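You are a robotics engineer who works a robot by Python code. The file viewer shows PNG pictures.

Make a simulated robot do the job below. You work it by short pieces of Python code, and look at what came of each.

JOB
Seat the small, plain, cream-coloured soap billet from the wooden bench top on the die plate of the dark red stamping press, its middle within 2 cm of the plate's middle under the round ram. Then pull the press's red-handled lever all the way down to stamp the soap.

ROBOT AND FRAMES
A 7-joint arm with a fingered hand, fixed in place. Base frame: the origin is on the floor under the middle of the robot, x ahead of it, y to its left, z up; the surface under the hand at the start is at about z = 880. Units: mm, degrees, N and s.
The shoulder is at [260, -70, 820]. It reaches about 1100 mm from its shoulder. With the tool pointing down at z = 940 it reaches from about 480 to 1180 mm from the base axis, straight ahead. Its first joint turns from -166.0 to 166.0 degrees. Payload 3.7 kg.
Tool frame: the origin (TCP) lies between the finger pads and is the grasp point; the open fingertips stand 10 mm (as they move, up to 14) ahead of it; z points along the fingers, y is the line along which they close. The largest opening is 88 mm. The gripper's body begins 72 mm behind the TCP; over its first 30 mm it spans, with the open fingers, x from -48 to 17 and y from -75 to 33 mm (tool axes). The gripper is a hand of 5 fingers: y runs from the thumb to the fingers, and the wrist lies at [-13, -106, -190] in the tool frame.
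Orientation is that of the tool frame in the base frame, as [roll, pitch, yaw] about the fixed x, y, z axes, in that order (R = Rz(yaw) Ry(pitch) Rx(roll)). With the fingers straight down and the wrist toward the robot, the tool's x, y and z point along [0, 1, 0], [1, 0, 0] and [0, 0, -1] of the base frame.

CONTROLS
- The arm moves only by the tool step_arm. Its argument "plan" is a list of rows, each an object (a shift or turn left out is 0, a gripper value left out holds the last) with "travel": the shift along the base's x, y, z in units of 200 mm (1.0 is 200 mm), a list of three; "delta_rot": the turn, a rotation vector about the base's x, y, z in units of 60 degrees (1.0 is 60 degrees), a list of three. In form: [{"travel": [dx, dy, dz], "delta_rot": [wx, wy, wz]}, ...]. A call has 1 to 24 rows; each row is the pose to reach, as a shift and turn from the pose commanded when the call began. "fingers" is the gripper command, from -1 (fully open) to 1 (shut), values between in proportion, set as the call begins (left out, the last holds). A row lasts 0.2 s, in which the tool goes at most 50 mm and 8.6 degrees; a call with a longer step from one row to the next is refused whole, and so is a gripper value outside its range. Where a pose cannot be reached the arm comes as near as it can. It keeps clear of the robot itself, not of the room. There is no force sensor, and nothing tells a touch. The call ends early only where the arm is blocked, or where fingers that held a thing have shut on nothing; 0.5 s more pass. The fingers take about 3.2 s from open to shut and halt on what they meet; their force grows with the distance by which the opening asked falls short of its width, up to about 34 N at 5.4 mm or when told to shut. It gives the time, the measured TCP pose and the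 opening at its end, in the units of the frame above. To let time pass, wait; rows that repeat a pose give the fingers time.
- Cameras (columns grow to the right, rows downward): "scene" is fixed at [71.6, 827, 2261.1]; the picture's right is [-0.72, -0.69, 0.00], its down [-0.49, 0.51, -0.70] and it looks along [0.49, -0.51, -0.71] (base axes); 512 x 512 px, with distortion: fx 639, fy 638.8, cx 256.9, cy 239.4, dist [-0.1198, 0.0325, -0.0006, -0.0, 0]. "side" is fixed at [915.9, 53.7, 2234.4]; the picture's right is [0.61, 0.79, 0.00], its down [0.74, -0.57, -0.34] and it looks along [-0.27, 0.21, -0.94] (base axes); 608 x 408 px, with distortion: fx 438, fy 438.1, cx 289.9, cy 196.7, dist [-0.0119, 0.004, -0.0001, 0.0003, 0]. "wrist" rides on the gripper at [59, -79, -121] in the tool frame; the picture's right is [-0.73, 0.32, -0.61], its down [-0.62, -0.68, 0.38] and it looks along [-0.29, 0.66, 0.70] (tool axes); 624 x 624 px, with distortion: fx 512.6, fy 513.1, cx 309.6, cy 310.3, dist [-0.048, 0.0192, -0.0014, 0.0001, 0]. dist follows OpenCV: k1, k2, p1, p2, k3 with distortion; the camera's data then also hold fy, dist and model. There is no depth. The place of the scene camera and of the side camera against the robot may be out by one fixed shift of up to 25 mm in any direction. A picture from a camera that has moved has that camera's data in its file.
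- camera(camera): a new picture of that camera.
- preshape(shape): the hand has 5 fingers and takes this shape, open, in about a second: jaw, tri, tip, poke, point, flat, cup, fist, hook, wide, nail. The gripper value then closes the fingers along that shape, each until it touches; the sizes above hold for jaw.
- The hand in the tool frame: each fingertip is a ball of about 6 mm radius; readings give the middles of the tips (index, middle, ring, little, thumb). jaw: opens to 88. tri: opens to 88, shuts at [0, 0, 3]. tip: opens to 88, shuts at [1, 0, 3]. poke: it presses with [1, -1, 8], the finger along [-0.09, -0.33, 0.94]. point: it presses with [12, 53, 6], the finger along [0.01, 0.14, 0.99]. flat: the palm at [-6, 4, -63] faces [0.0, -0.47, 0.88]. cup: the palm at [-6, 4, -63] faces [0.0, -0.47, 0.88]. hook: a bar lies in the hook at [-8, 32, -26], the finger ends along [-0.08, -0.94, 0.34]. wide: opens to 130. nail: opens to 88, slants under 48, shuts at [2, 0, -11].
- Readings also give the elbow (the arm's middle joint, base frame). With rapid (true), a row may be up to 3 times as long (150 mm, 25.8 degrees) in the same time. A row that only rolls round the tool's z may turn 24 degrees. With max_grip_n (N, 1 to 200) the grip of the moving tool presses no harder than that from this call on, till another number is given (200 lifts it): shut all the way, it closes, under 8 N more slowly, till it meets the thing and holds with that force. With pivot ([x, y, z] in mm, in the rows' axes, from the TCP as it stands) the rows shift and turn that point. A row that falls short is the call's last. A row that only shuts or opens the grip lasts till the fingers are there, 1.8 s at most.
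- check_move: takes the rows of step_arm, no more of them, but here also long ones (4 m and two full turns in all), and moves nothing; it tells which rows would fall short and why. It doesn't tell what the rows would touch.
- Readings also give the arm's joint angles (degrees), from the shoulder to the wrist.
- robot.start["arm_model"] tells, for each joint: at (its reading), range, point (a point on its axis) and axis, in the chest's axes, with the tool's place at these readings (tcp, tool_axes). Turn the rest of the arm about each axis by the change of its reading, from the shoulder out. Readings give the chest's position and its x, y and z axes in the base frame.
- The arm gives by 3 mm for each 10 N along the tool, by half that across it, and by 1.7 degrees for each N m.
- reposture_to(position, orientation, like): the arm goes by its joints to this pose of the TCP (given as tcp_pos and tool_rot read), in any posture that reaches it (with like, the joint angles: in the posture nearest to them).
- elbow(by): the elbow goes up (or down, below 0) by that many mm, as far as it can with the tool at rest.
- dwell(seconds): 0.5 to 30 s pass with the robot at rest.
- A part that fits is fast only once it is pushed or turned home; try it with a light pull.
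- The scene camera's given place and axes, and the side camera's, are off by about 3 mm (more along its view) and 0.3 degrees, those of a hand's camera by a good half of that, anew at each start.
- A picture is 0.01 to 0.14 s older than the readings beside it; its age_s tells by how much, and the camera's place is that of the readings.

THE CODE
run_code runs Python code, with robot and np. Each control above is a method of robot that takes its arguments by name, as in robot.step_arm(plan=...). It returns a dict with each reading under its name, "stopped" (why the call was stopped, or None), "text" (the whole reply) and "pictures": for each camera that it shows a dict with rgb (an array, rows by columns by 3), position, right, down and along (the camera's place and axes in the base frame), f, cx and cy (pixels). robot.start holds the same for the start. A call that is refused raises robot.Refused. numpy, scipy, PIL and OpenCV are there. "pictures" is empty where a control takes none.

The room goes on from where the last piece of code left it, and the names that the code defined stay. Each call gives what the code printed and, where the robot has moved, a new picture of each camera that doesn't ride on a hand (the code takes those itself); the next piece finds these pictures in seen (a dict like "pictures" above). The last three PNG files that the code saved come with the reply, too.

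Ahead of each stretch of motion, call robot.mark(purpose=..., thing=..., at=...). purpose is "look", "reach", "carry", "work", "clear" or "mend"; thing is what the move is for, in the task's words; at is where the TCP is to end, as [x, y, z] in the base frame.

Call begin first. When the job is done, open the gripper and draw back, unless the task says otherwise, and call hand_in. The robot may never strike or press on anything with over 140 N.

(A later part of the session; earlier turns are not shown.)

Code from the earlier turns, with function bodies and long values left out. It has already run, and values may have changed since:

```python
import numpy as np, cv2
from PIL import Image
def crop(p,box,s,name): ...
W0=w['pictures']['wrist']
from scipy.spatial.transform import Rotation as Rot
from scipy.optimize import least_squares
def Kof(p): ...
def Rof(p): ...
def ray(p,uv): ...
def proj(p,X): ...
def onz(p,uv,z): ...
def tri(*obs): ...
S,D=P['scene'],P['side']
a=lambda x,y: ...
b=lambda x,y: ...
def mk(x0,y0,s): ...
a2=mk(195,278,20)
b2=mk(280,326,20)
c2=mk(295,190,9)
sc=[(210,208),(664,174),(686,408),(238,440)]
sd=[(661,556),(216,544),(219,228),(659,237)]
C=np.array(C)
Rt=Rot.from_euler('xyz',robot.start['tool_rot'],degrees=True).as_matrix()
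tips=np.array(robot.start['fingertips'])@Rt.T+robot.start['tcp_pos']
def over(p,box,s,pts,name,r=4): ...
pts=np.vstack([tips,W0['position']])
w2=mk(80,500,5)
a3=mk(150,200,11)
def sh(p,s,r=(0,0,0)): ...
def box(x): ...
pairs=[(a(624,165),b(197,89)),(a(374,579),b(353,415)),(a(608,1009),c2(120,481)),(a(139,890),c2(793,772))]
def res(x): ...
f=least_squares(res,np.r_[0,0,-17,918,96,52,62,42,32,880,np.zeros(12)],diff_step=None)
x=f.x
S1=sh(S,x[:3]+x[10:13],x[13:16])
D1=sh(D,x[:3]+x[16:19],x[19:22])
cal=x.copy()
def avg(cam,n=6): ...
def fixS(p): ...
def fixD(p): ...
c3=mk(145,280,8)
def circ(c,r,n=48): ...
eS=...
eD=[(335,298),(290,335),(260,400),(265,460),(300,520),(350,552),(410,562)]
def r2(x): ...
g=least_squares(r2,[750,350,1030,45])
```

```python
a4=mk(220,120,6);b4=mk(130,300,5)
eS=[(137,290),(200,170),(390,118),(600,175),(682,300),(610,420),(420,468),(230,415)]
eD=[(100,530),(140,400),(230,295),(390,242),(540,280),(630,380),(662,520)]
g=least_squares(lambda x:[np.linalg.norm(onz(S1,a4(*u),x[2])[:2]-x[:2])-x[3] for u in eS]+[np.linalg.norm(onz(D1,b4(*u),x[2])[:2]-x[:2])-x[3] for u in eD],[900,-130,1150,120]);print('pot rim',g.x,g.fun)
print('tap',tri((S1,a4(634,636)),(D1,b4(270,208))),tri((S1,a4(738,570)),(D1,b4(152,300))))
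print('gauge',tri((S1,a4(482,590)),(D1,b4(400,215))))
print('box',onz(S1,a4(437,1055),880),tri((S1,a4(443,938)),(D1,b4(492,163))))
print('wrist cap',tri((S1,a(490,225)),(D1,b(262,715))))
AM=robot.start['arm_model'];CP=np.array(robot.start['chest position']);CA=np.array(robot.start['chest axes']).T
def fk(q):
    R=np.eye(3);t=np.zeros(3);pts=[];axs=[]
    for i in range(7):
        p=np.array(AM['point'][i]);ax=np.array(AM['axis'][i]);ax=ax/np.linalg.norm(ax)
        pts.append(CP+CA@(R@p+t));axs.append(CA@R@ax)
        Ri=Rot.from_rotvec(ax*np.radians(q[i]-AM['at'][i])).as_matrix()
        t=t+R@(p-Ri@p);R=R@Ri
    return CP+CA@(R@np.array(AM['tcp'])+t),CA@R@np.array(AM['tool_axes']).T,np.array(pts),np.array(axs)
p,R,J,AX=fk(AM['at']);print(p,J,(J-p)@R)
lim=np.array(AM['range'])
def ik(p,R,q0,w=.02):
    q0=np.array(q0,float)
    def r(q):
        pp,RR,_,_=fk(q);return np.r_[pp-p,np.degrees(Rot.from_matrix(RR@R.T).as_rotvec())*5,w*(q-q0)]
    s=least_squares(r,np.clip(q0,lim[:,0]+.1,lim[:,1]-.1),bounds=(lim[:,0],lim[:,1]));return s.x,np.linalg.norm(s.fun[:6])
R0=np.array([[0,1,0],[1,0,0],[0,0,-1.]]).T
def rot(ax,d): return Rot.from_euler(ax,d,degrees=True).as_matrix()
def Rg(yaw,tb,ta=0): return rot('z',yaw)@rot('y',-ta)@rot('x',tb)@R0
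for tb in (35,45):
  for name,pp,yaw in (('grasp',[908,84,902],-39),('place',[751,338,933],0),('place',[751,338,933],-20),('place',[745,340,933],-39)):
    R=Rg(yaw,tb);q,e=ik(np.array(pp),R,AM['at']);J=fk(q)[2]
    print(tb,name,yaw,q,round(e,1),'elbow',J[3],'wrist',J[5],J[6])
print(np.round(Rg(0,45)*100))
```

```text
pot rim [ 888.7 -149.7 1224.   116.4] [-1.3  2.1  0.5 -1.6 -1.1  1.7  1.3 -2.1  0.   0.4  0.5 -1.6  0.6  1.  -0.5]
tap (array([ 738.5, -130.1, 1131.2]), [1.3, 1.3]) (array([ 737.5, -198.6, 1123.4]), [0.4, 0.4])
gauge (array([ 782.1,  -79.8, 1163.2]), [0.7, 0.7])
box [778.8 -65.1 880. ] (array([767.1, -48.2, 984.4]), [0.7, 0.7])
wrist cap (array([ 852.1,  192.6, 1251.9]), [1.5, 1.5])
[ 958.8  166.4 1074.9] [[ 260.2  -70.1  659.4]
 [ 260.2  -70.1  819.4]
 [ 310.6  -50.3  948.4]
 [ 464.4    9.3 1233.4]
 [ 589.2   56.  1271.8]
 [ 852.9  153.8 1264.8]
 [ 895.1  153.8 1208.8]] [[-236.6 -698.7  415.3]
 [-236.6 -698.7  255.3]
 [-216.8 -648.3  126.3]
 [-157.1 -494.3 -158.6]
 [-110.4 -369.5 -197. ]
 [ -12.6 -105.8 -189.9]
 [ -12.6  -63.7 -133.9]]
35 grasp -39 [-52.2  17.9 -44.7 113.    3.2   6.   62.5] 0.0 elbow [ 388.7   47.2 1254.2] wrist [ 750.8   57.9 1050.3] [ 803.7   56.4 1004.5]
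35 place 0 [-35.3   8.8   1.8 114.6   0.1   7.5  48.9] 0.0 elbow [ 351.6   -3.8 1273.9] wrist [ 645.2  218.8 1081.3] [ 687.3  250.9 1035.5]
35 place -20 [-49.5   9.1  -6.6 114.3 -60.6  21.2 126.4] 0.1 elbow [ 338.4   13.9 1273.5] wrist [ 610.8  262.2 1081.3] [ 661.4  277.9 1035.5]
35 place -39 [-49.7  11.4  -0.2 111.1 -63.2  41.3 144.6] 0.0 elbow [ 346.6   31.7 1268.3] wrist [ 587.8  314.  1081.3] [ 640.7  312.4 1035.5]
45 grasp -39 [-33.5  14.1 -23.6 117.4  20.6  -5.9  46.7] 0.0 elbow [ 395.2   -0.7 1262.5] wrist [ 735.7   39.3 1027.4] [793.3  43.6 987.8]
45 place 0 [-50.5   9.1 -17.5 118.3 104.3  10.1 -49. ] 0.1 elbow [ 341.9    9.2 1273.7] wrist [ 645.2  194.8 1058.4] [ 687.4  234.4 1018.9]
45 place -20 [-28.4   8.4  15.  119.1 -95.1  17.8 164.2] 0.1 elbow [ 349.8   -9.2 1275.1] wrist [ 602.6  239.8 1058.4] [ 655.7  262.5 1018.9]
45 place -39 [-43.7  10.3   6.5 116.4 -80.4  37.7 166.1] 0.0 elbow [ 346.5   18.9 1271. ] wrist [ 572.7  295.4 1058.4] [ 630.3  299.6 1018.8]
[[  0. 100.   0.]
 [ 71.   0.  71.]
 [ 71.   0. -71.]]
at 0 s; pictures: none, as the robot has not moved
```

```python
from scipy.spatial.transform import Slerp
from scipy.interpolate import PchipInterpolator
cmd={'p':np.array([960.,167,1074.6]),'R':R0.copy()}
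def rows(poses,base=None):
    base=base or cmd
    return [{'travel':((np.array(p)-base['p'])/200).tolist(),'delta_rot':(np.degrees(Rot.from_matrix(R@base['R'].T).as_rotvec())/60).tolist()} for p,R in poses]
def path(wps,start=None):
    # wps: (row index, pos, R); smooth through them
    start=start or (cmd['p'],cmd['R'])
    ts=[0]+[w[0] for w in wps];ps=[start[0]]+[np.array(w[1],float) for w in wps];Rs=[start[1]]+[w[2] for w in wps]
    f=PchipInterpolator(ts,np.array(ps));s=Slerp(ts,Rot.from_matrix(np.array(Rs)))
    return [(f(t),s(t).as_matrix()) for t in range(1,ts[-1]+1)]
def steps(poses,start=None):
    pr=[start or (cmd['p'],cmd['R'])]+list(poses)
    return np.array([[np.linalg.norm(pr[i+1][0]-pr[i][0]),np.degrees(Rot.from_matrix(pr[i+1][1]@pr[i][1].T).magnitude())] for i in range(len(poses))])
def sim(poses,q,pr=True):
    for p,R in poses:
        for _ in range(30):
            pp,RR,J,A=fk(q);e=np.r_[(p-pp)/300,Rot.from_matrix(R@RR.T).as_rotvec()]
            Jm=np.vstack([np.cross(A,pp-J).T/300,A.T]);n=np.linalg.norm(e)
            if n>.03:e*=.03/n
            q=q+np.degrees(Jm.T@np.linalg.solve(Jm@Jm.T+1e-5*np.eye(6),e))
        if pr:print(p,q,'el',J[3],'wr',J[5])
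    return q
Bc=np.array([914.5,91.4,880]);ub=np.array([np.cos(np.radians(51)),np.sin(np.radians(51)),0])
T=45;dOff=17;h0=24
RG=Rg(-39,T);RP=Rg(0,T)
pG=Bc-dOff*ub+[0,0,h0]
pre=pG-25*ub+[0,0,55]
p1=path([(9,pre,RG)])+path([(3,pG,RG)],(pre,RG))
p2=path([(2,pG+[-10,5,45],RG),(8,[751,240,965],RP),(11,[751,329,940],RP),(12,[751,331,934],RP)],(pG,RG))
print(steps(p1+p2).T)
q=sim(p1+p2,np.array(AM['at']))
r=robot.check_move(plan=rows(p1+p2));print(r)
```

```text
[[19.3 19.3 19.3 19.3 19.3 19.3 19.3 19.3 19.3 20.1 20.1 20.1 28.2 18.6 19.6 35.3 44.1 45.8 41.1 32.  35.1 37.4 20.6  6.3]
 [ 6.5  6.5  6.5  6.5  6.5  6.5  6.5  6.5  6.5  0.   0.   0.   0.   0.   6.5  6.5  6.5  6.5  6.5  6.5  0.   0.   0.   0. ]]
[ 952.   155.  1061.8] [-21.   20.   -2.2  75.3 -13.3  48.   30.6] el [ 446.2   -0.3 1243.6] wr [ 839.4  134.5 1247. ]
[ 944.   142.9 1048.9] [-20.8  17.3  -3.4  81.7 -12.4  41.9  35.7] el [ 428.3   -9.  1252.3] wr [ 824.3  115.5 1228.7]
[ 936.   130.9 1036.1] [-20.7  15.   -4.8  87.7 -11.7  35.8  41. ] el [ 412.1  -16.3 1259.2] wr [ 808.9   97.5 1209.6]
[ 928.   118.9 1023.2] [-21.   13.   -6.3  93.2 -11.3  29.9  46.4] el [ 397.5  -22.4 1264.6] wr [ 793.3   80.6 1189.9]
[ 920.   106.9 1010.4] [-21.5  11.2  -8.1  98.5 -11.4  24.1  52.2] el [ 384.5  -27.4 1268.9] wr [ 777.5   64.8 1169.5]
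[912.   94.8 997.5] [-22.7   9.7 -10.4 103.5 -12.2  18.4  58.6] el [ 373.3  -31.  1272.2] wr [ 761.8   50.3 1148.7]
[904.1  82.8 984.7] [-25.    8.6 -14.  108.2 -14.2  12.7  66.4] el [ 363.8  -32.9 1274.7] wr [ 746.2   37.  1127.5]
[896.1  70.8 971.8] [-30.4   7.8 -20.8 112.7 -18.2   7.   76.4] el [ 355.8  -31.2 1276.3] wr [ 730.8   24.9 1106. ]
[888.1  58.8 959. ] [-42.7   8.  -35.1 116.9 -21.9   1.2  86.7] el [ 348.9  -21.  1276.7] wr [ 715.8   14.1 1084.4]
[893.3  65.2 940.7] [-44.4  10.3 -37.  117.4 -21.4  -1.3  87.5] el [ 361.1   -6.6 1272.3] wr [ 721.    20.6 1066. ]
[898.6  71.7 922.3] [-45.3  12.8 -38.  117.8 -20.5  -3.6  88. ] el [ 373.6    7.9 1267.1] wr [ 726.2   27.1 1047.7]
[903.8  78.2 904. ] [-45.8  15.2 -38.6 118.1 -19.5  -5.9  88.5] el [ 386.4   22.4 1260.9] wr [ 731.5   33.6 1029.4]
[900.6  79.7 932. ] [-46.8  12.6 -38.7 116.6 -20.   -2.   88. ] el [ 370.6    9.2 1267.6] wr [ 728.3   35.1 1057.4]
[893.8  83.2 949. ] [-50.6  10.9 -41.8 116.2 -19.8   0.4  87.7] el [ 357.1    4.1 1271.6] wr [ 721.5   38.6 1074.4]
[878.   93.7 954. ] [-23.    7.  -11.4 117.4 -22.9   0.2  83.6] el [ 353.1  -39.6 1277.5] wr [ 711.9   29.9 1079.4]
[850.2 115.  958. ] [ 19.4   5.4  34.8 119.7 -24.4   0.3  79.7] el [ 342.1  -73.6 1280.5] wr [ 692.3   32.7 1083.4]
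[816.8 143.6 961.1] [ 54.1   6.7  73.8 122.1 -24.6   0.7  75.9] el [ 331.4  -99.8 1281.4] wr [ 669.3   44.  1086.5]
[784.7 176.3 963.3] [ 66.4   9.1  91.  123.7 -25.7   1.3  74. ] el [ 327.8 -120.3 1280.1] wr [ 649.4   60.6 1088.7]
[760.5 209.5 964.6] [ 65.2  12.   94.6 124.1 -27.2   2.2  72.3] el [ 337.4 -137.5 1276.4] wr [ 639.2   79.3 1089.9]
[751. 240. 965.] [ 56.7  16.   90.8 122.4 -29.3   3.7  70. ] el [ 365.6 -154.4 1267.9] wr [ 645.2   96.9 1090.4]
[751.  274.8 960. ] [ 43.5  12.9  79.3 120.8 -28.    2.1  72.2] el [ 369.6 -117.1 1272.4] wr [ 645.2  131.7 1085.4]
[751.  310.7 949.5] [ 21.6  10.7  59.  119.2 -27.    0.1  74.8] el [ 373.7  -76.5 1273.8] wr [ 645.2  167.6 1074.9]
[751. 329. 940.] [  6.4  10.4  44.4 118.5 -25.6  -1.3  75.4] el [ 376.1  -53.7 1272.9] wr [ 645.2  185.9 1065.4]
[751. 331. 934.] [  2.7  10.5  40.5 118.8 -25.1  -2.2  75.2] el [ 377.4  -48.3 1272.3] wr [ 645.2  187.9 1059.4]
{'stopped': None, 'text': 'every row is in reach\nfingertips at the last pose, as now bent (base frame): [[799.0, 335.0, 937.0], [800.0, 326.0, 926.0], [800.0, 314.0, 918.0], [798.0, 294.0, 921.0], [700.0, 331.0, 934.0]]', 'every row is in reach': '', 'fingertips at the last pose, as now bent (base frame)': [[799.0, 335.0, 937.0], [800.0, 326.0, 926.0], [800.0, 314.0, 918.0], [798.0, 294.0, 921.0], [700.0, 331.0, 934.0]], 'pictures': {}}
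at 0 s; pictures: scene, side
```

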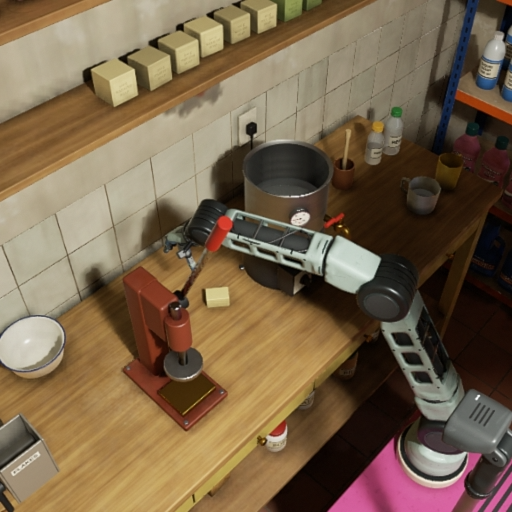

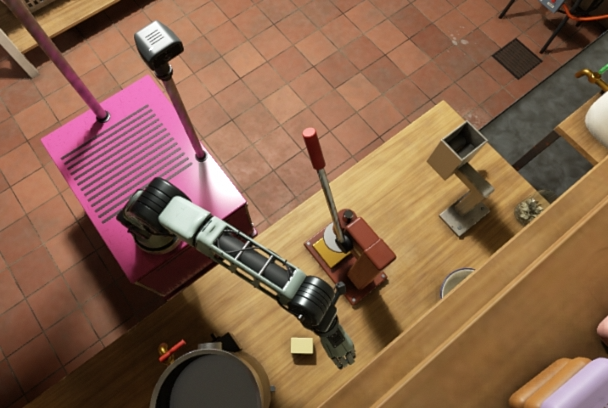

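```python
robot.mark(purpose='reach',thing='soap billet',at=[904,78,904])
r=robot.preshape(shape='tri');print(r['text'])
W=robot.camera(camera='wrist')['pictures']['wrist'];Image.fromarray(W['rgb']).save('a.png');print(W['position'])
```

```text
clock: 0.9
tcp_pos: [960.6, 167.1, 1073.8]
tool_rot: [-179.9, 0.0, 89.9]
finger_gap: 86.5
shape: tri
fingertips: [[6.5, 48.9, 1.5], [-7.0, 50.8, 2.8], [-20.8, -6.3, -42.2], [-31.0, -6.7, -45.5], [-0.8, -49.4, 0.8]]
joint angles: [-21.5, 22.7, -1.2, 68.7, -14.5, 54.3, 25.4]
elbow: [464.7, 9.9, 1235.0]
chest position: [261.2, 0.0, 818.8]
chest axes: [[1.0, 0.0, -0.0012], [0.0, 1.0, -0.0001], [0.0012, 0.0001, 1.0]]
[ 880.7  226.3 1195.7]
at 1 s; pictures: scene, side, a.png
```

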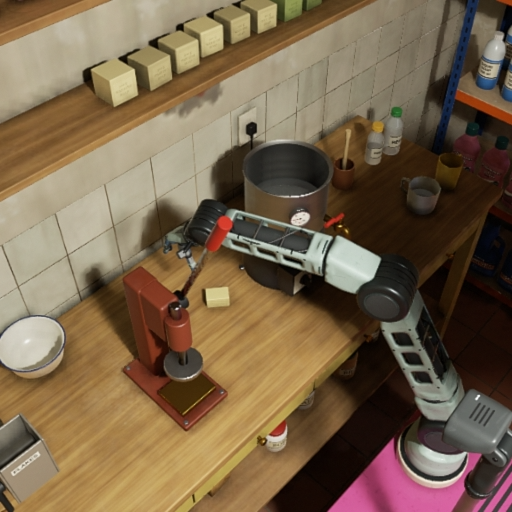

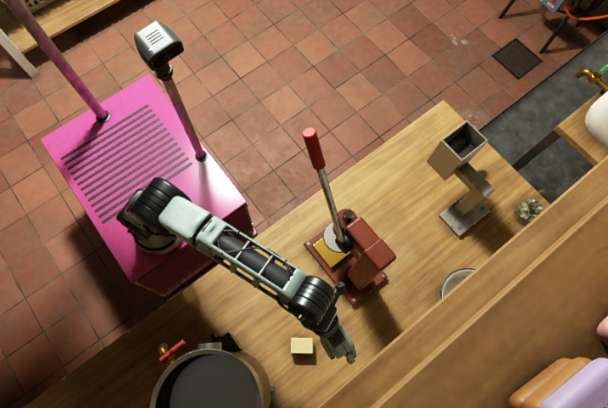

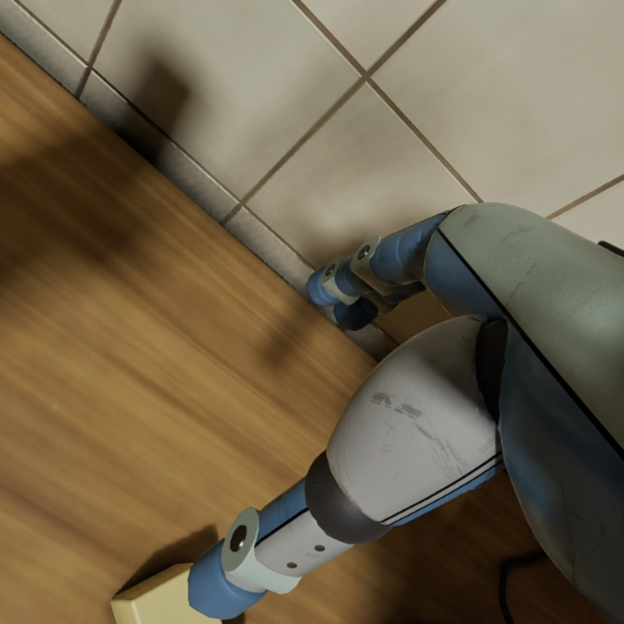

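```python
cmd={'p':np.array([960.5,167,1074.2]),'R':R0.copy()}
T=52;dOff=17;h0=24.5
RG=Rg(-39,T)
pG=Bc-dOff*ub+[0,0,h0]
pre=pG-12*ub+[0,0,50]
p1=path([(8,pre,RG)])+path([(3,pG,RG)],(pre,RG))
for yp in (-8,-14):
  RP=Rg(yp,T);up=rot('z',yp)@[0,1,0];pP=np.array([751,349,910+h0])-dOff*up
  p2=path([(2,pG+[-10,5,40],RG),(7,pP-100*up+[0,0,22],Rg(yp-5,T)),(10,pP-5*up+[0,0,6],RP),(11,pP,RP)],(pG,RG))
  q=sim(p1+p2,np.array(AM['at']));print()
```

```text
[ 952.5  154.7 1059.2] [-20.7  19.6  -2.2  76.5 -12.6  46.3  31.2] el [ 444.1   -2.3 1244.8] wr [ 838.   130.5 1242.8]
[ 944.4  142.5 1044.3] [-20.2  16.7  -3.3  83.8 -10.9  38.5  36.8] el [ 424.3  -12.4 1254.3] wr [ 820.7  108.1 1220.1]
[ 936.4  130.2 1029.3] [-19.9  14.2  -4.6  90.7  -9.4  30.8  42.3] el [ 406.9  -20.6 1261.4] wr [ 803.    87.3 1195.9]
[ 928.4  117.9 1014.4] [-19.9  12.1  -6.1  97.1  -8.   23.1  47.9] el [ 392.   -27.  1266.8] wr [ 785.1   68.4 1170.6]
[920.3 105.7 999.4] [-20.5  10.5  -8.1 103.1  -7.1  15.5  53.8] el [ 379.8  -31.6 1270.6] wr [ 767.1   51.5 1144.2]
[912.3  93.4 984.4] [-22.2   9.3 -11.2 108.7  -6.5   7.9  60.2] el [ 370.4  -33.7 1273.2] wr [ 749.3   36.6 1117.1]
[904.3  81.1 969.5] [-26.3   8.6 -16.6 114.   -5.1   0.3  66. ] el [ 363.9  -32.2 1274.6] wr [ 731.9   23.8 1089.4]
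[896.2  68.9 954.5] [-29.2   8.4 -20.5 118.8  -0.8  -7.3  69. ] el [ 361.   -30.6 1275.1] wr [ 715.    13.2 1061.5]
[898.8  72.  937.8] [-28.8  10.  -20.1 119.6  -0.8  -9.5  69.5] el [ 371.8  -25.  1272. ] wr [ 717.5   16.3 1044.8]
[901.3  75.1 921.2] [-28.6  11.6 -19.7 120.3  -0.8 -11.7  70. ] el [ 383.   -19.2 1268.5] wr [ 720.    19.4 1028.2]
[903.8  78.2 904.5] [-28.4  13.2 -19.4 120.9  -0.7 -13.9  70.4] el [ 394.6  -13.1 1264.4] wr [ 722.5   22.5 1011.5]
[900.8  79.7 929.6] [-30.5  11.1 -21.2 119.7   1.  -10.5  68.5] el [ 377.9  -18.2 1269.7] wr [ 719.5   24.  1036.5]
[893.8  83.2 944.5] [-34.5   9.5 -24.5 119.5   4.2  -8.6  65.5] el [ 364.1  -19.8 1273.3] wr [ 712.5   27.5 1051.5]
[872.2  96.5 948.8] [-23.2   6.8 -11.7 121.5 -10.   -8.8  75.4] el [ 351.4  -40.3 1277.8] wr [ 696.8   24.6 1055.8]
[832.2 124.2 952.2] [-20.9   3.1  -6.3 125.2 -17.8  -9.3  81.2] el [ 324.5  -50.4 1282.9] wr [ 663.9   36.7 1059.2]
[787.  160.2 954.6] [-22.9  -0.4  -3.7 128.8 -19.6  -9.5  82.3] el [ 297.   -57.4 1286.1] wr [ 627.3   57.9 1061.6]
[750.  198.5 956. ] [-25.6  -2.4  -1.4 130.8 -21.   -9.5  83.5] el [ 281.   -61.3 1287.2] wr [ 600.3   82.1 1063. ]
[734.7 233.1 956.5] [-29.1  -1.7  -1.8 130.  -30.6 -10.1  92.1] el [ 285.   -57.7 1286.9] wr [ 596.2  103.7 1063.5]
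[737.9 269.5 953.6] [-30.4   1.    0.6 127.4 -21.1  -9.6  83.7] el [ 303.3  -44.3 1285.1] wr [ 603.2  136.  1060.6]
[744.  306.3 947.2] [-33.7   4.5   0.4 124.4 -13.   -9.6  76.4] el [ 325.   -26.5 1281.2] wr [ 613.3  168.9 1054.2]
[747.9 327.2 940.5] [-34.1   6.8   1.3 122.6 -13.6 -10.2  76.7] el [ 339.6  -15.1 1277.7] wr [ 621.2  186.1 1047.5]
[748.6 332.2 934.5] [-35.7   7.6   0.1 122.6 -11.3 -10.9  74.7] el [ 343.8   -9.8 1276.3] wr [ 621.9  191.1 1041.5]

[ 952.5  154.7 1059.2] [-20.7  19.6  -2.2  76.5 -12.6  46.3  31.2] el [ 444.1   -2.3 1244.8] wr [ 838.   130.5 1242.8]
[ 944.4  142.5 1044.3] [-20.2  16.7  -3.3  83.8 -10.9  38.5  36.8] el [ 424.3  -12.4 1254.3] wr [ 820.7  108.1 1220.1]
[ 936.4  130.2 1029.3] [-19.9  14.2  -4.6  90.7  -9.4  30.8  42.3] el [ 406.9  -20.6 1261.4] wr [ 803.    87.3 1195.9]
[ 928.4  117.9 1014.4] [-19.9  12.1  -6.1  97.1  -8.   23.1  47.9] el [ 392.   -27.  1266.8] wr [ 785.1   68.4 1170.6]
[920.3 105.7 999.4] [-20.5  10.5  -8.1 103.1  -7.1  15.5  53.8] el [ 379.8  -31.6 1270.6] wr [ 767.1   51.5 1144.2]
[912.3  93.4 984.4] [-22.2   9.3 -11.2 108.7  -6.5   7.9  60.2] el [ 370.4  -33.7 1273.2] wr [ 749.3   36.6 1117.1]
[904.3  81.1 969.5] [-26.3   8.6 -16.6 114.   -5.1   0.3  66. ] el [ 363.9  -32.2 1274.6] wr [ 731.9   23.8 1089.4]
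[896.2  68.9 954.5] [-29.2   8.4 -20.5 118.8  -0.8  -7.3  69. ] el [ 361.   -30.6 1275.1] wr [ 715.    13.2 1061.5]
[898.8  72.  937.8] [-28.8  10.  -20.1 119.6  -0.8  -9.5  69.5] el [ 371.8  -25.  1272. ] wr [ 717.5   16.3 1044.8]
[901.3  75.1 921.2] [-28.6  11.6 -19.7 120.3  -0.8 -11.7  70. ] el [ 383.   -19.2 1268.5] wr [ 720.    19.4 1028.2]
[903.8  78.2 904.5] [-28.4  13.2 -19.4 120.9  -0.7 -13.9  70.4] el [ 394.6  -13.1 1264.4] wr [ 722.5   22.5 1011.5]
[900.8  79.7 929.6] [-30.5  11.1 -21.2 119.7   1.  -10.4  68.5] el [ 377.9  -18.2 1269.7] wr [ 719.5   24.  1036.5]
[893.8  83.2 944.5] [-34.5   9.5 -24.5 119.5   4.2  -8.6  65.5] el [ 364.1  -19.8 1273.3] wr [ 712.5   27.5 1051.5]
[871.   96.8 948.8] [-28.9   6.7 -17.2 121.7  -3.6  -8.7  70.4] el [ 348.6  -35.5 1278.1] wr [ 694.    28.6 1055.8]
[827.9 125.1 952.2] [-33.3   2.6 -17.6 125.9  -0.1  -9.   65.8] el [ 318.4  -47.  1283.6] wr [ 656.1   44.7 1059.2]
[779.1 161.8 954.6] [-37.8  -1.5 -15.9 130.   15.   -9.4  50.9] el [ 289.6  -61.8 1286.8] wr [ 613.4   69.7 1061.6]
[739.2 200.7 956. ] [-37.9  -3.8  -9.9 132.2  26.5 -10.   40.4] el [ 272.7  -69.4 1287.6] wr [ 580.3   97.2 1063. ]
[722.7 235.5 956.5] [-40.1  -3.3  -8.2 131.7  25.7  -9.8  41.3] el [ 275.   -65.4 1287.5] wr [ 571.4  121.1 1063.5]
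[728.2 271.3 953.6] [-40.8  -0.1  -6.  128.7  29.8 -10.4  38.3] el [ 293.6  -46.9 1286. ] wr [ 580.3  152.6 1060.6]
[738.9 307.2 947.2] [-42.    3.8  -4.9 125.3  30.4 -10.9  38.3] el [ 316.4  -24.3 1282.1] wr [ 594.5  184.3 1054.2]
[745.7 327.7 940.5] [-40.9   6.3  -2.9 123.2  25.9 -11.   42.4] el [ 331.7  -11.  1278.5] wr [ 604.9  200.6 1047.5]
[746.9 332.5 934.5] [-41.    7.2  -2.7 123.1  25.9 -11.8  42.7] el [ 336.7   -6.1 1277. ] wr [ 606.1  205.4 1041.5]
at 1 s; pictures: none, as the robot has not moved
```

```python
p,R,J,AX=fk(AM['at'])
for s in (30,40,50,60,70): print(s,(proj(D1,J[5]-s*AX[5])[0]-[260,110]+.5)*4)
def ring(c,ax,r,n=30):
    e1=np.cross(ax,[0,0,1.]);e1/=np.linalg.norm(e1);e2=np.cross(ax,e1);t=np.linspace(0,2*np.pi,n,endpoint=False)
    return c+r*(np.outer(np.cos(t),e1)+np.outer(np.sin(t),e2))
pts=np.vstack([ring(J[5]+s*AX[5],AX[5],45) for s in (38,-40)])
over(D1,(265,260,375,380),8,pts,'a.png',2)
q=sim(p1,np.array(AM['at']),False);p,R,J,AX=fk(q)
d=np.array([767,-48,984])-J[5];print(d@AX[5],np.linalg.norm(np.cross(d,AX[5])))
```

```text
30 [178.9 803.9]
40 [169.6 819.7]
50 [160.1 835.5]
60 [150.5 851.6]
70 [140.8 867.9]
-74.5659426277779 46.2994721381489
at 1 s; pictures: a.png
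```

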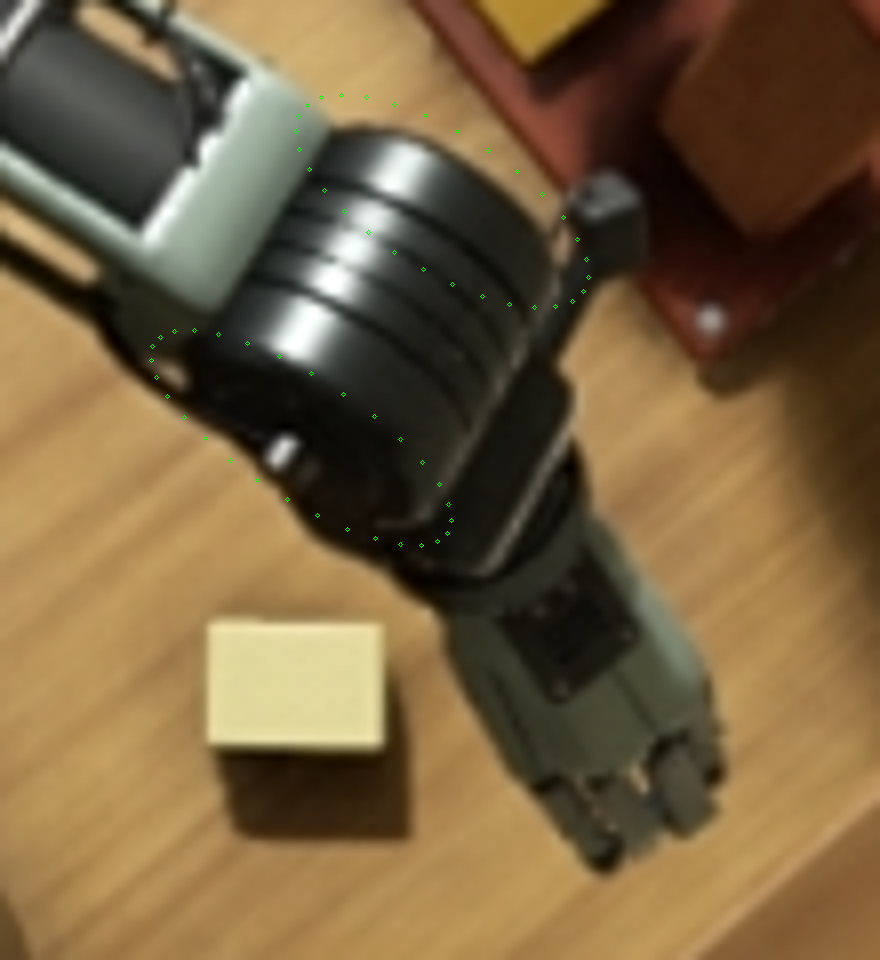

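```python
def go(poses,**k):
    global last
    r=robot.step_arm(plan=rows(poses),**k);last=r
    cmd['p'],cmd['R']=np.array(poses[-1][0],float),poses[-1][1]
    Rm=Rot.from_euler('xyz',r['tool_rot'],degrees=True).as_matrix()
    print(r['text']);print('stopped',r['stopped'],'err',np.array(r['tcp_pos'])-cmd['p'],np.degrees(Rot.from_matrix(Rm@cmd['R'].T).as_rotvec()))
    return r
def wrist(): return robot.camera(camera='wrist')['pictures']['wrist']
robot.mark(purpose='reach',thing='soap billet',at=pG.round().tolist())
r=go(p1[:8],fingers=-0.65)
W1=wrist();B,Tp=box(cal[3:10]);over(W1,(0,0,624,624),2,np.vstack([B,Tp]),'a.png')
```

```text
clock: 3.6
tcp_pos: [893.4, 66.0, 953.9]
tool_rot: [-179.7, -51.9, 50.9]
finger_gap: 72.4
shape: tri
fingertips: [[7.3, 42.1, 4.2], [-7.8, 41.4, 2.6], [-20.4, -5.8, -46.2], [-31.0, -7.3, -52.4], [0.0, -43.7, 1.8]]
joint angles: [-27.9, 7.9, -19.4, 119.1, -1.1, -7.0, 68.8]
elbow: [360.0, -33.7, 1278.7]
joints allow a turn about the tool's z of: [180.0, -350.0]
chest position: [261.0, -0.2, 818.9]
chest axes: [[1.0, 0.0, -0.001], [0.0, 1.0, 0.0001], [0.001, -0.0001, 1.0]]
stopped None err [-2.8 -2.9 -0.6] [0.  0.2 0.1]
at 4 s; pictures: scene, side, a.png
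```

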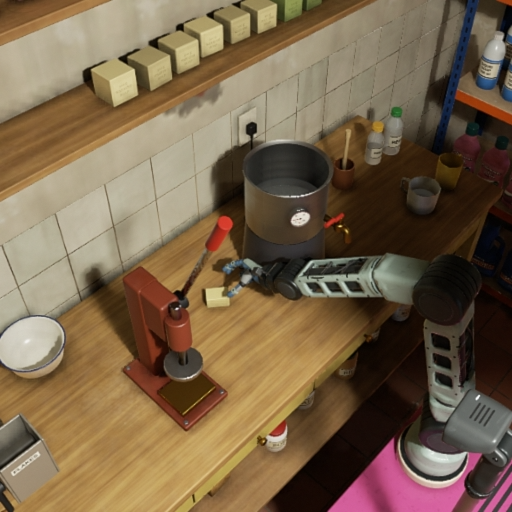

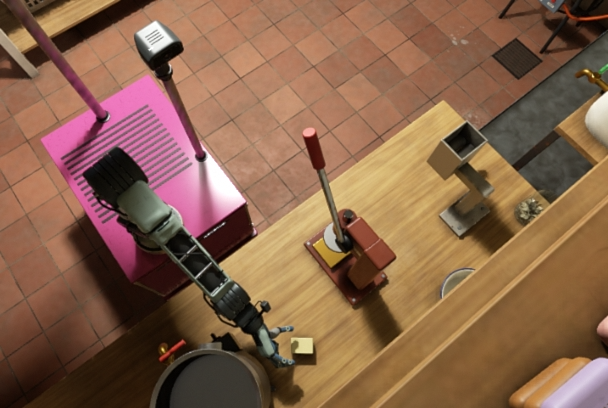

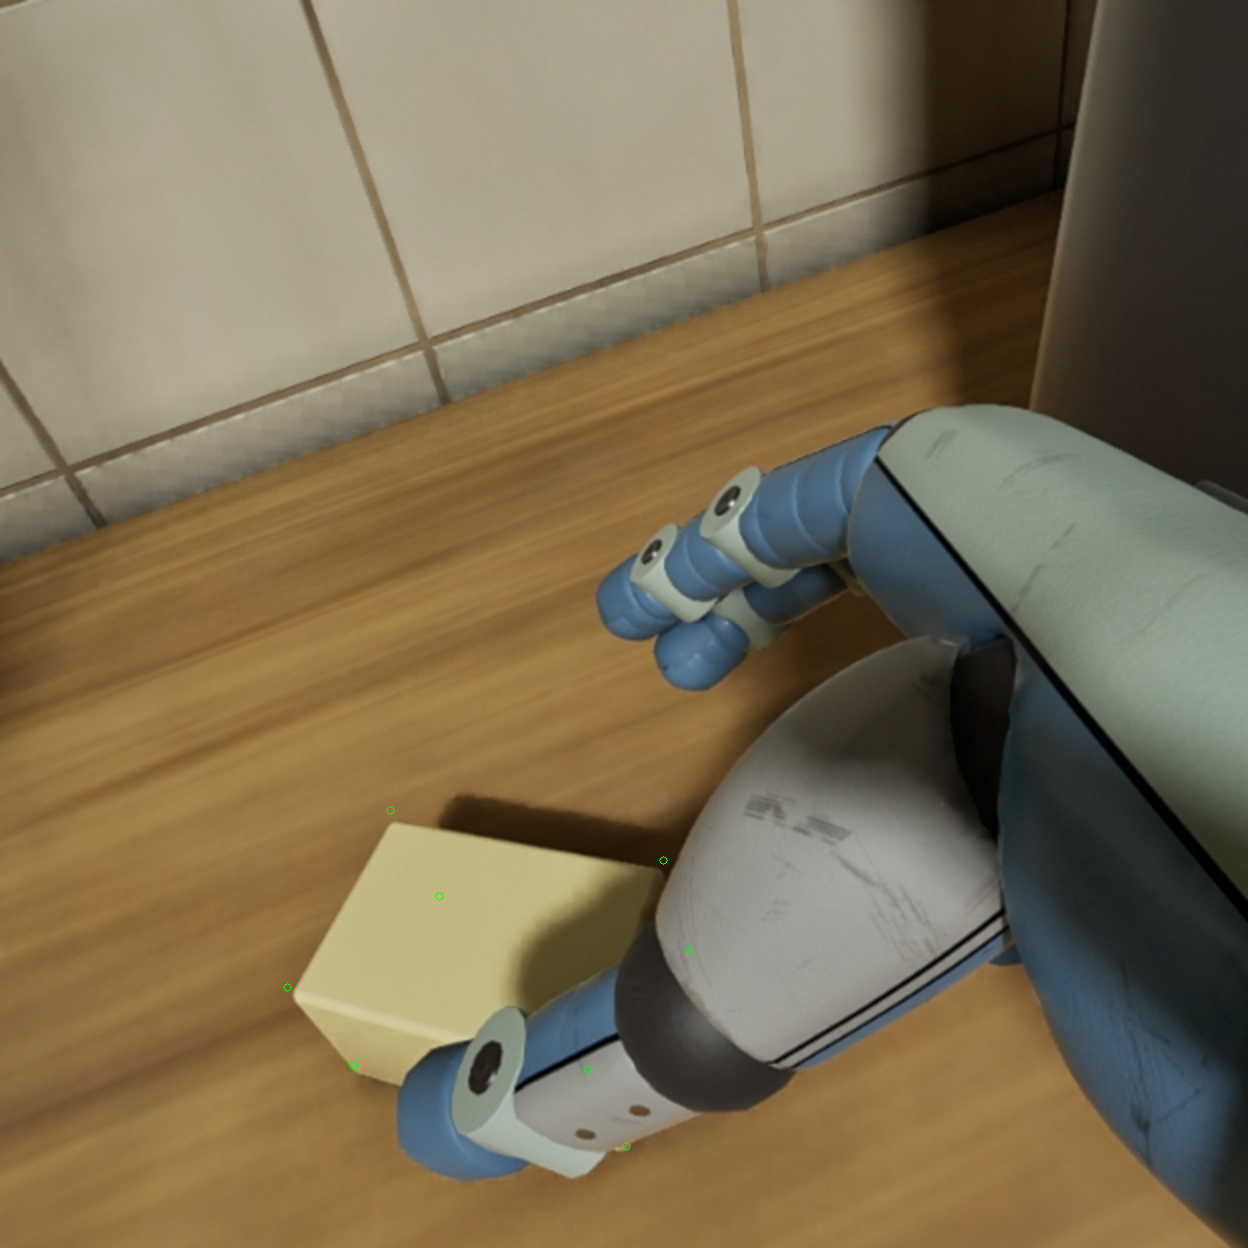

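```python
h2=mk(0,0,2)
def pose(r): return np.array(r['tcp_pos']),Rot.from_euler('xyz',r['tool_rot'],degrees=True).as_matrix()
pm,Rm=pose(last);print(W1['position'],pm+Rm@[59,-79,-121],fk(last['joint angles'])[0],cmd['p'])
print(tri((W0,w2(150,505)),(W1,h2(358,1074))),tri((W0,w2(258,512)),(W1,h2(291,996))))
def res2(x):
    B,Tt=box(x[3:10])
    return np.r_[res(x),(proj(W1,[Tt[0],Tt[3],B[3],Tt[1]])-[h2(392,820),h2(291,996),h2(358,1074),h2(664,868)]).ravel()/1.5]
f=least_squares(res2,cal);print(f.x,f.cost);cal=f.x.copy()
tp=np.array(last['fingertips'])@Rm.T+pm
over(fixS(seen['scene']),(195,245,315,320),9,tp,'a.png');over(fixD(seen['side']),(205,285,325,385),9,tp,'b.png')
```

```text
[ 796.    69.9 1076.2] [ 795.3   69.5 1075.2] [893.5  66.  956.3] [896.2  68.9 954.5]
(array([917.3, 127.9, 878. ]), [0.9, 0.9]) (array([917.4, 128.1, 911.8]), [0.8, 0.8])
[ -4.8  -4.6 -13.2 914.   91.6  51.1  61.7  41.6  33.5 877.8  -0.1   0.3   0.1  -0.    0.1  -0.    0.1  -0.3  -0.1   0.1  -0.1   0. ] 6.742370561208557
at 4 s; pictures: a.png, b.png
```

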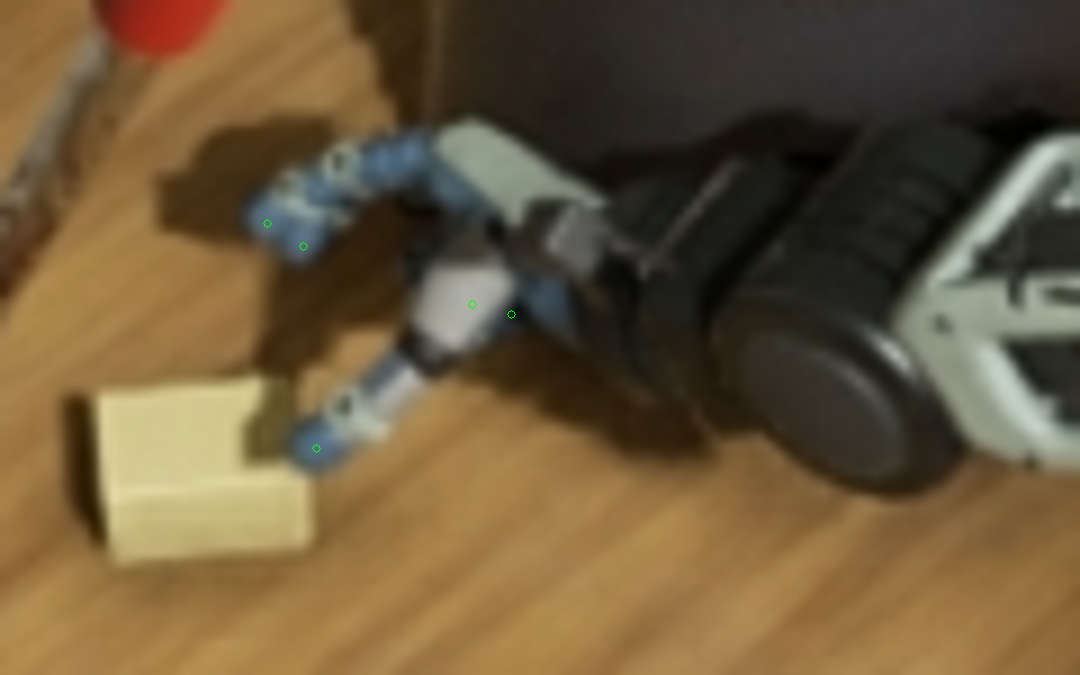

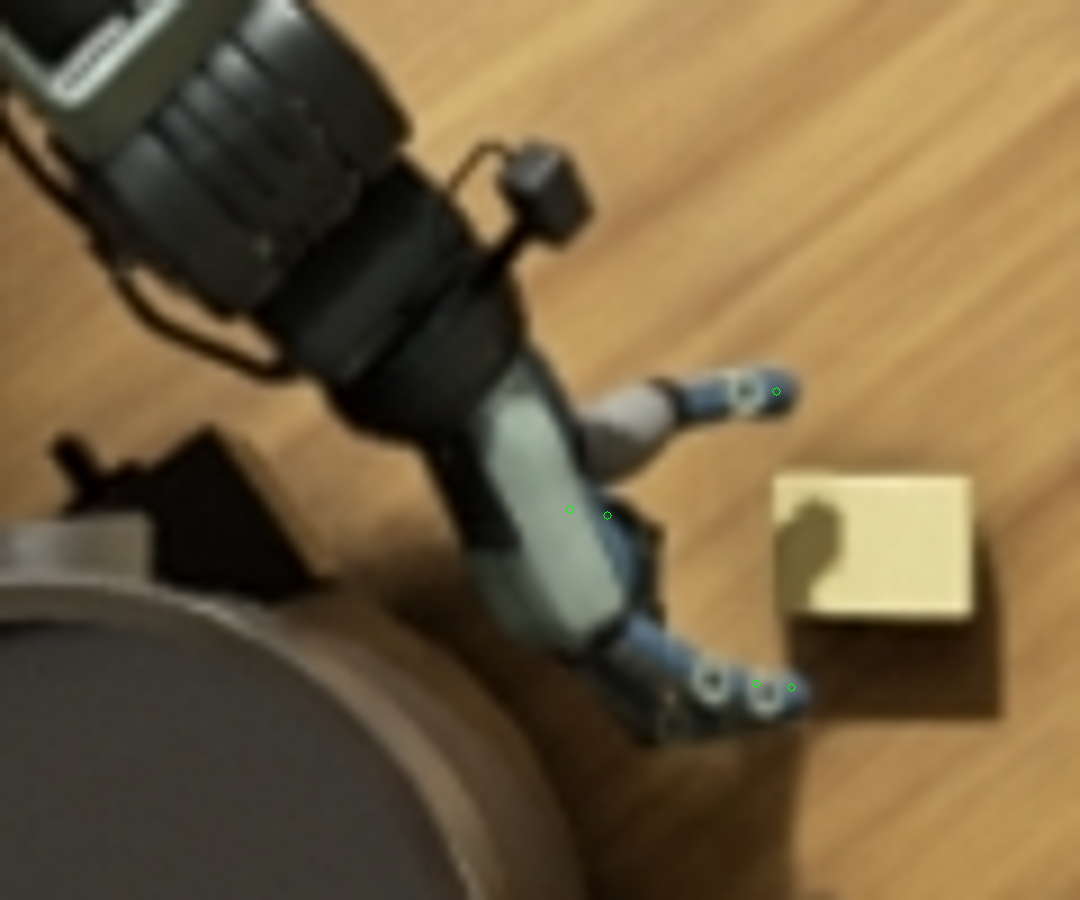

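```python
Bc=np.array([914,91.6,878.5]);pG=Bc-14*ub+[0,0,24.5]
robot.mark(purpose='reach',thing='soap billet',at=pG.round().tolist())
r=go(path([(2,pG+[-1,-1.5,12],RG),(3,pG,RG)]),fingers=-0.4)
if np.linalg.norm(np.array(r['tcp_pos'])-pG)<5 and not r['stopped']:
    r=go([(pG,RG)],fingers=1,max_grip_n=18)
W2=wrist();B,Tp=box(cal[3:10]);over(W2,(0,0,624,624),2,np.vstack([B,Tp]),'a.png')
```

```text
clock: 4.6
tcp_pos: [902.7, 80.1, 905.5]
tool_rot: [-179.9, -51.9, 51.0]
finger_gap: 61.0
shape: tri
fingertips: [[7.1, 36.9, 3.8], [-7.6, 37.2, 3.7], [-20.4, -5.8, -46.2], [-31.0, -7.3, -52.4], [-0.7, -36.8, 1.5]]
joint angles: [-28.3, 12.9, -18.8, 120.9, 0.7, -13.5, 68.9]
elbow: [391.7, -10.6, 1267.7]
joints allow a turn about the tool's z of: [180.0, -350.0]
chest position: [261.1, -0.2, 818.9]
chest axes: [[1.0, -0.0001, -0.0011], [0.0001, 1.0, 0.0001], [0.0011, -0.0001, 1.0]]
stopped None err [-2.5 -0.6  2.5] [-0.   0.1  0.1]
clock: 6.5
tcp_pos: [902.6, 80.1, 905.6]
tool_rot: [-179.8, -51.8, 50.8]
finger_gap: 33.7
shape: tri
fingertips: [[8.4, 23.9, 3.1], [-6.9, 23.8, 3.3], [-20.9, -5.8, -50.7], [-31.0, -5.5, -54.0], [0.0, -24.7, 2.5]]
joint angles: [-28.3, 12.9, -18.8, 120.9, 0.7, -13.5, 68.9]
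elbow: [391.7, -10.6, 1267.7]
joints allow a turn about the tool's z of: [180.0, -350.0]
chest position: [261.1, -0.2, 818.9]
chest axes: [[1.0, 0.0, -0.0011], [0.0, 1.0, 0.0001], [0.0011, -0.0001, 1.0]]
stopped None err [-2.6 -0.6  2.6] [-0.1  0.2 -0. ]
at 7 s; pictures: scene, side, a.png
```

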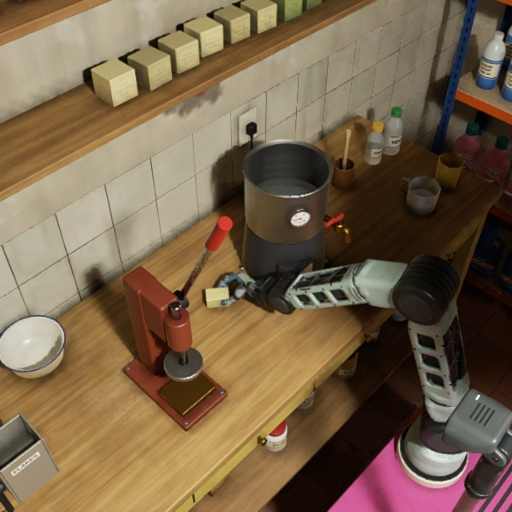

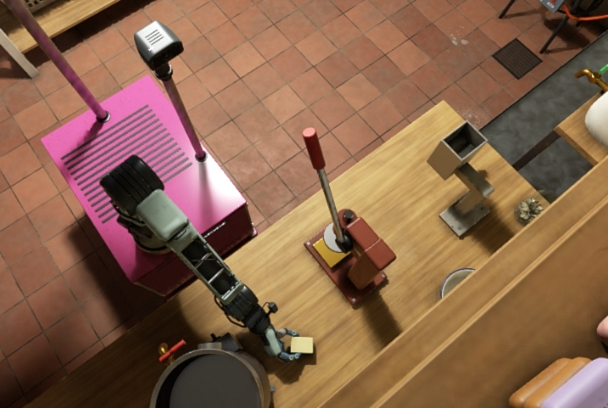

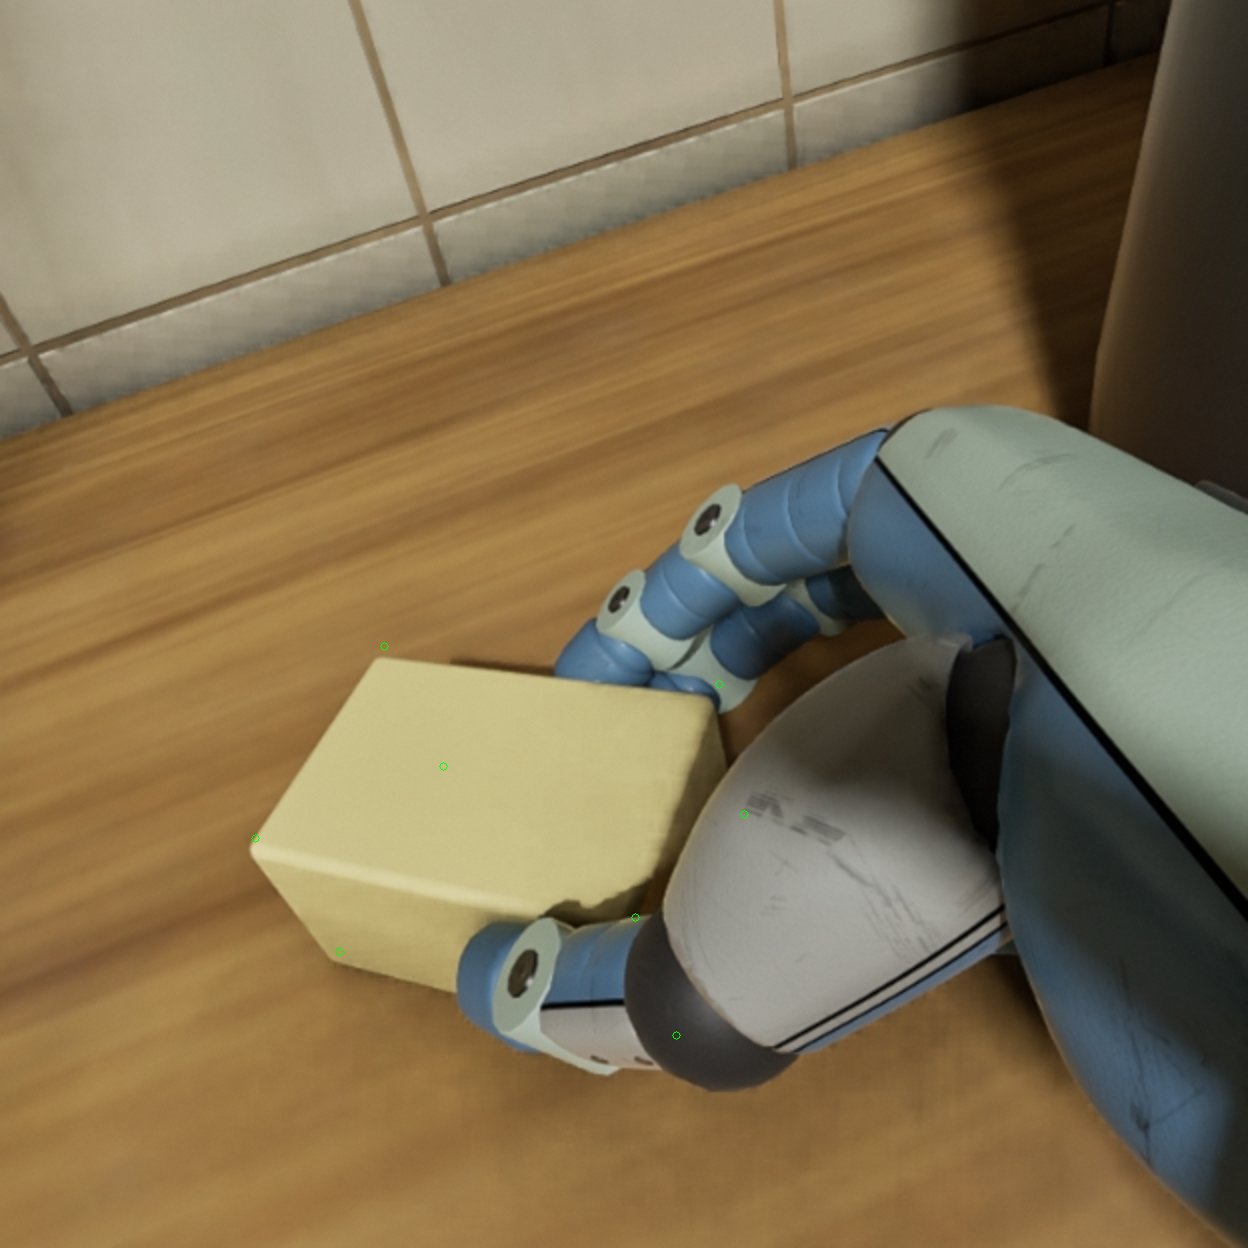

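```python
pm,Rm=pose(last);tp=np.array(last['fingertips'])@Rm.T+pm;print(tp)
obs2=[h2(376,656),h2(247,851),h2(333,961),h2(713,696)]
def r3(x):
    B,Tt=box(x[:7]);B2,T2=box(np.r_[x[7:10],x[3:7]])
    return np.r_[(proj(W0,[B[3],B[0],Tt[3]])-[w2(150,505),w2(470,322),w2(258,512)]).ravel()/1.5,
      (proj(W1,[Tt[0],Tt[3],B[3],Tt[1]])-[h2(392,820),h2(291,996),h2(358,1074),h2(664,868)]).ravel(),
      (proj(W2,[T2[0],T2[3],B2[3],T2[1]])-obs2).ravel()]
f=least_squares(r3,np.r_[cal[3:10],cal[3:6]]);print(f.x,f.cost)
over(W2,(110,270,400,560),4,tp,'a.png')
over(fixS(seen['scene']),(195,260,275,320),14,tp,'b.png');over(fixD(seen['side']),(250,315,325,375),14,tp,'c.png')
print(robot.camera(camera='wrist')['text'])
```

```text
[[926.   71.  910.2]
 [920.   63.8 898.1]
 [864.9  42.7 920.5]
 [859.5  35.7 914.6]
 [884.7  97.2 904.1]]
[914.3  91.5  51.5  61.7  41.2  33.5 877.4 912.6  93.2  51.3] 5.794294562645087
taken
at 7 s; pictures: a.png, b.png, c.png
```

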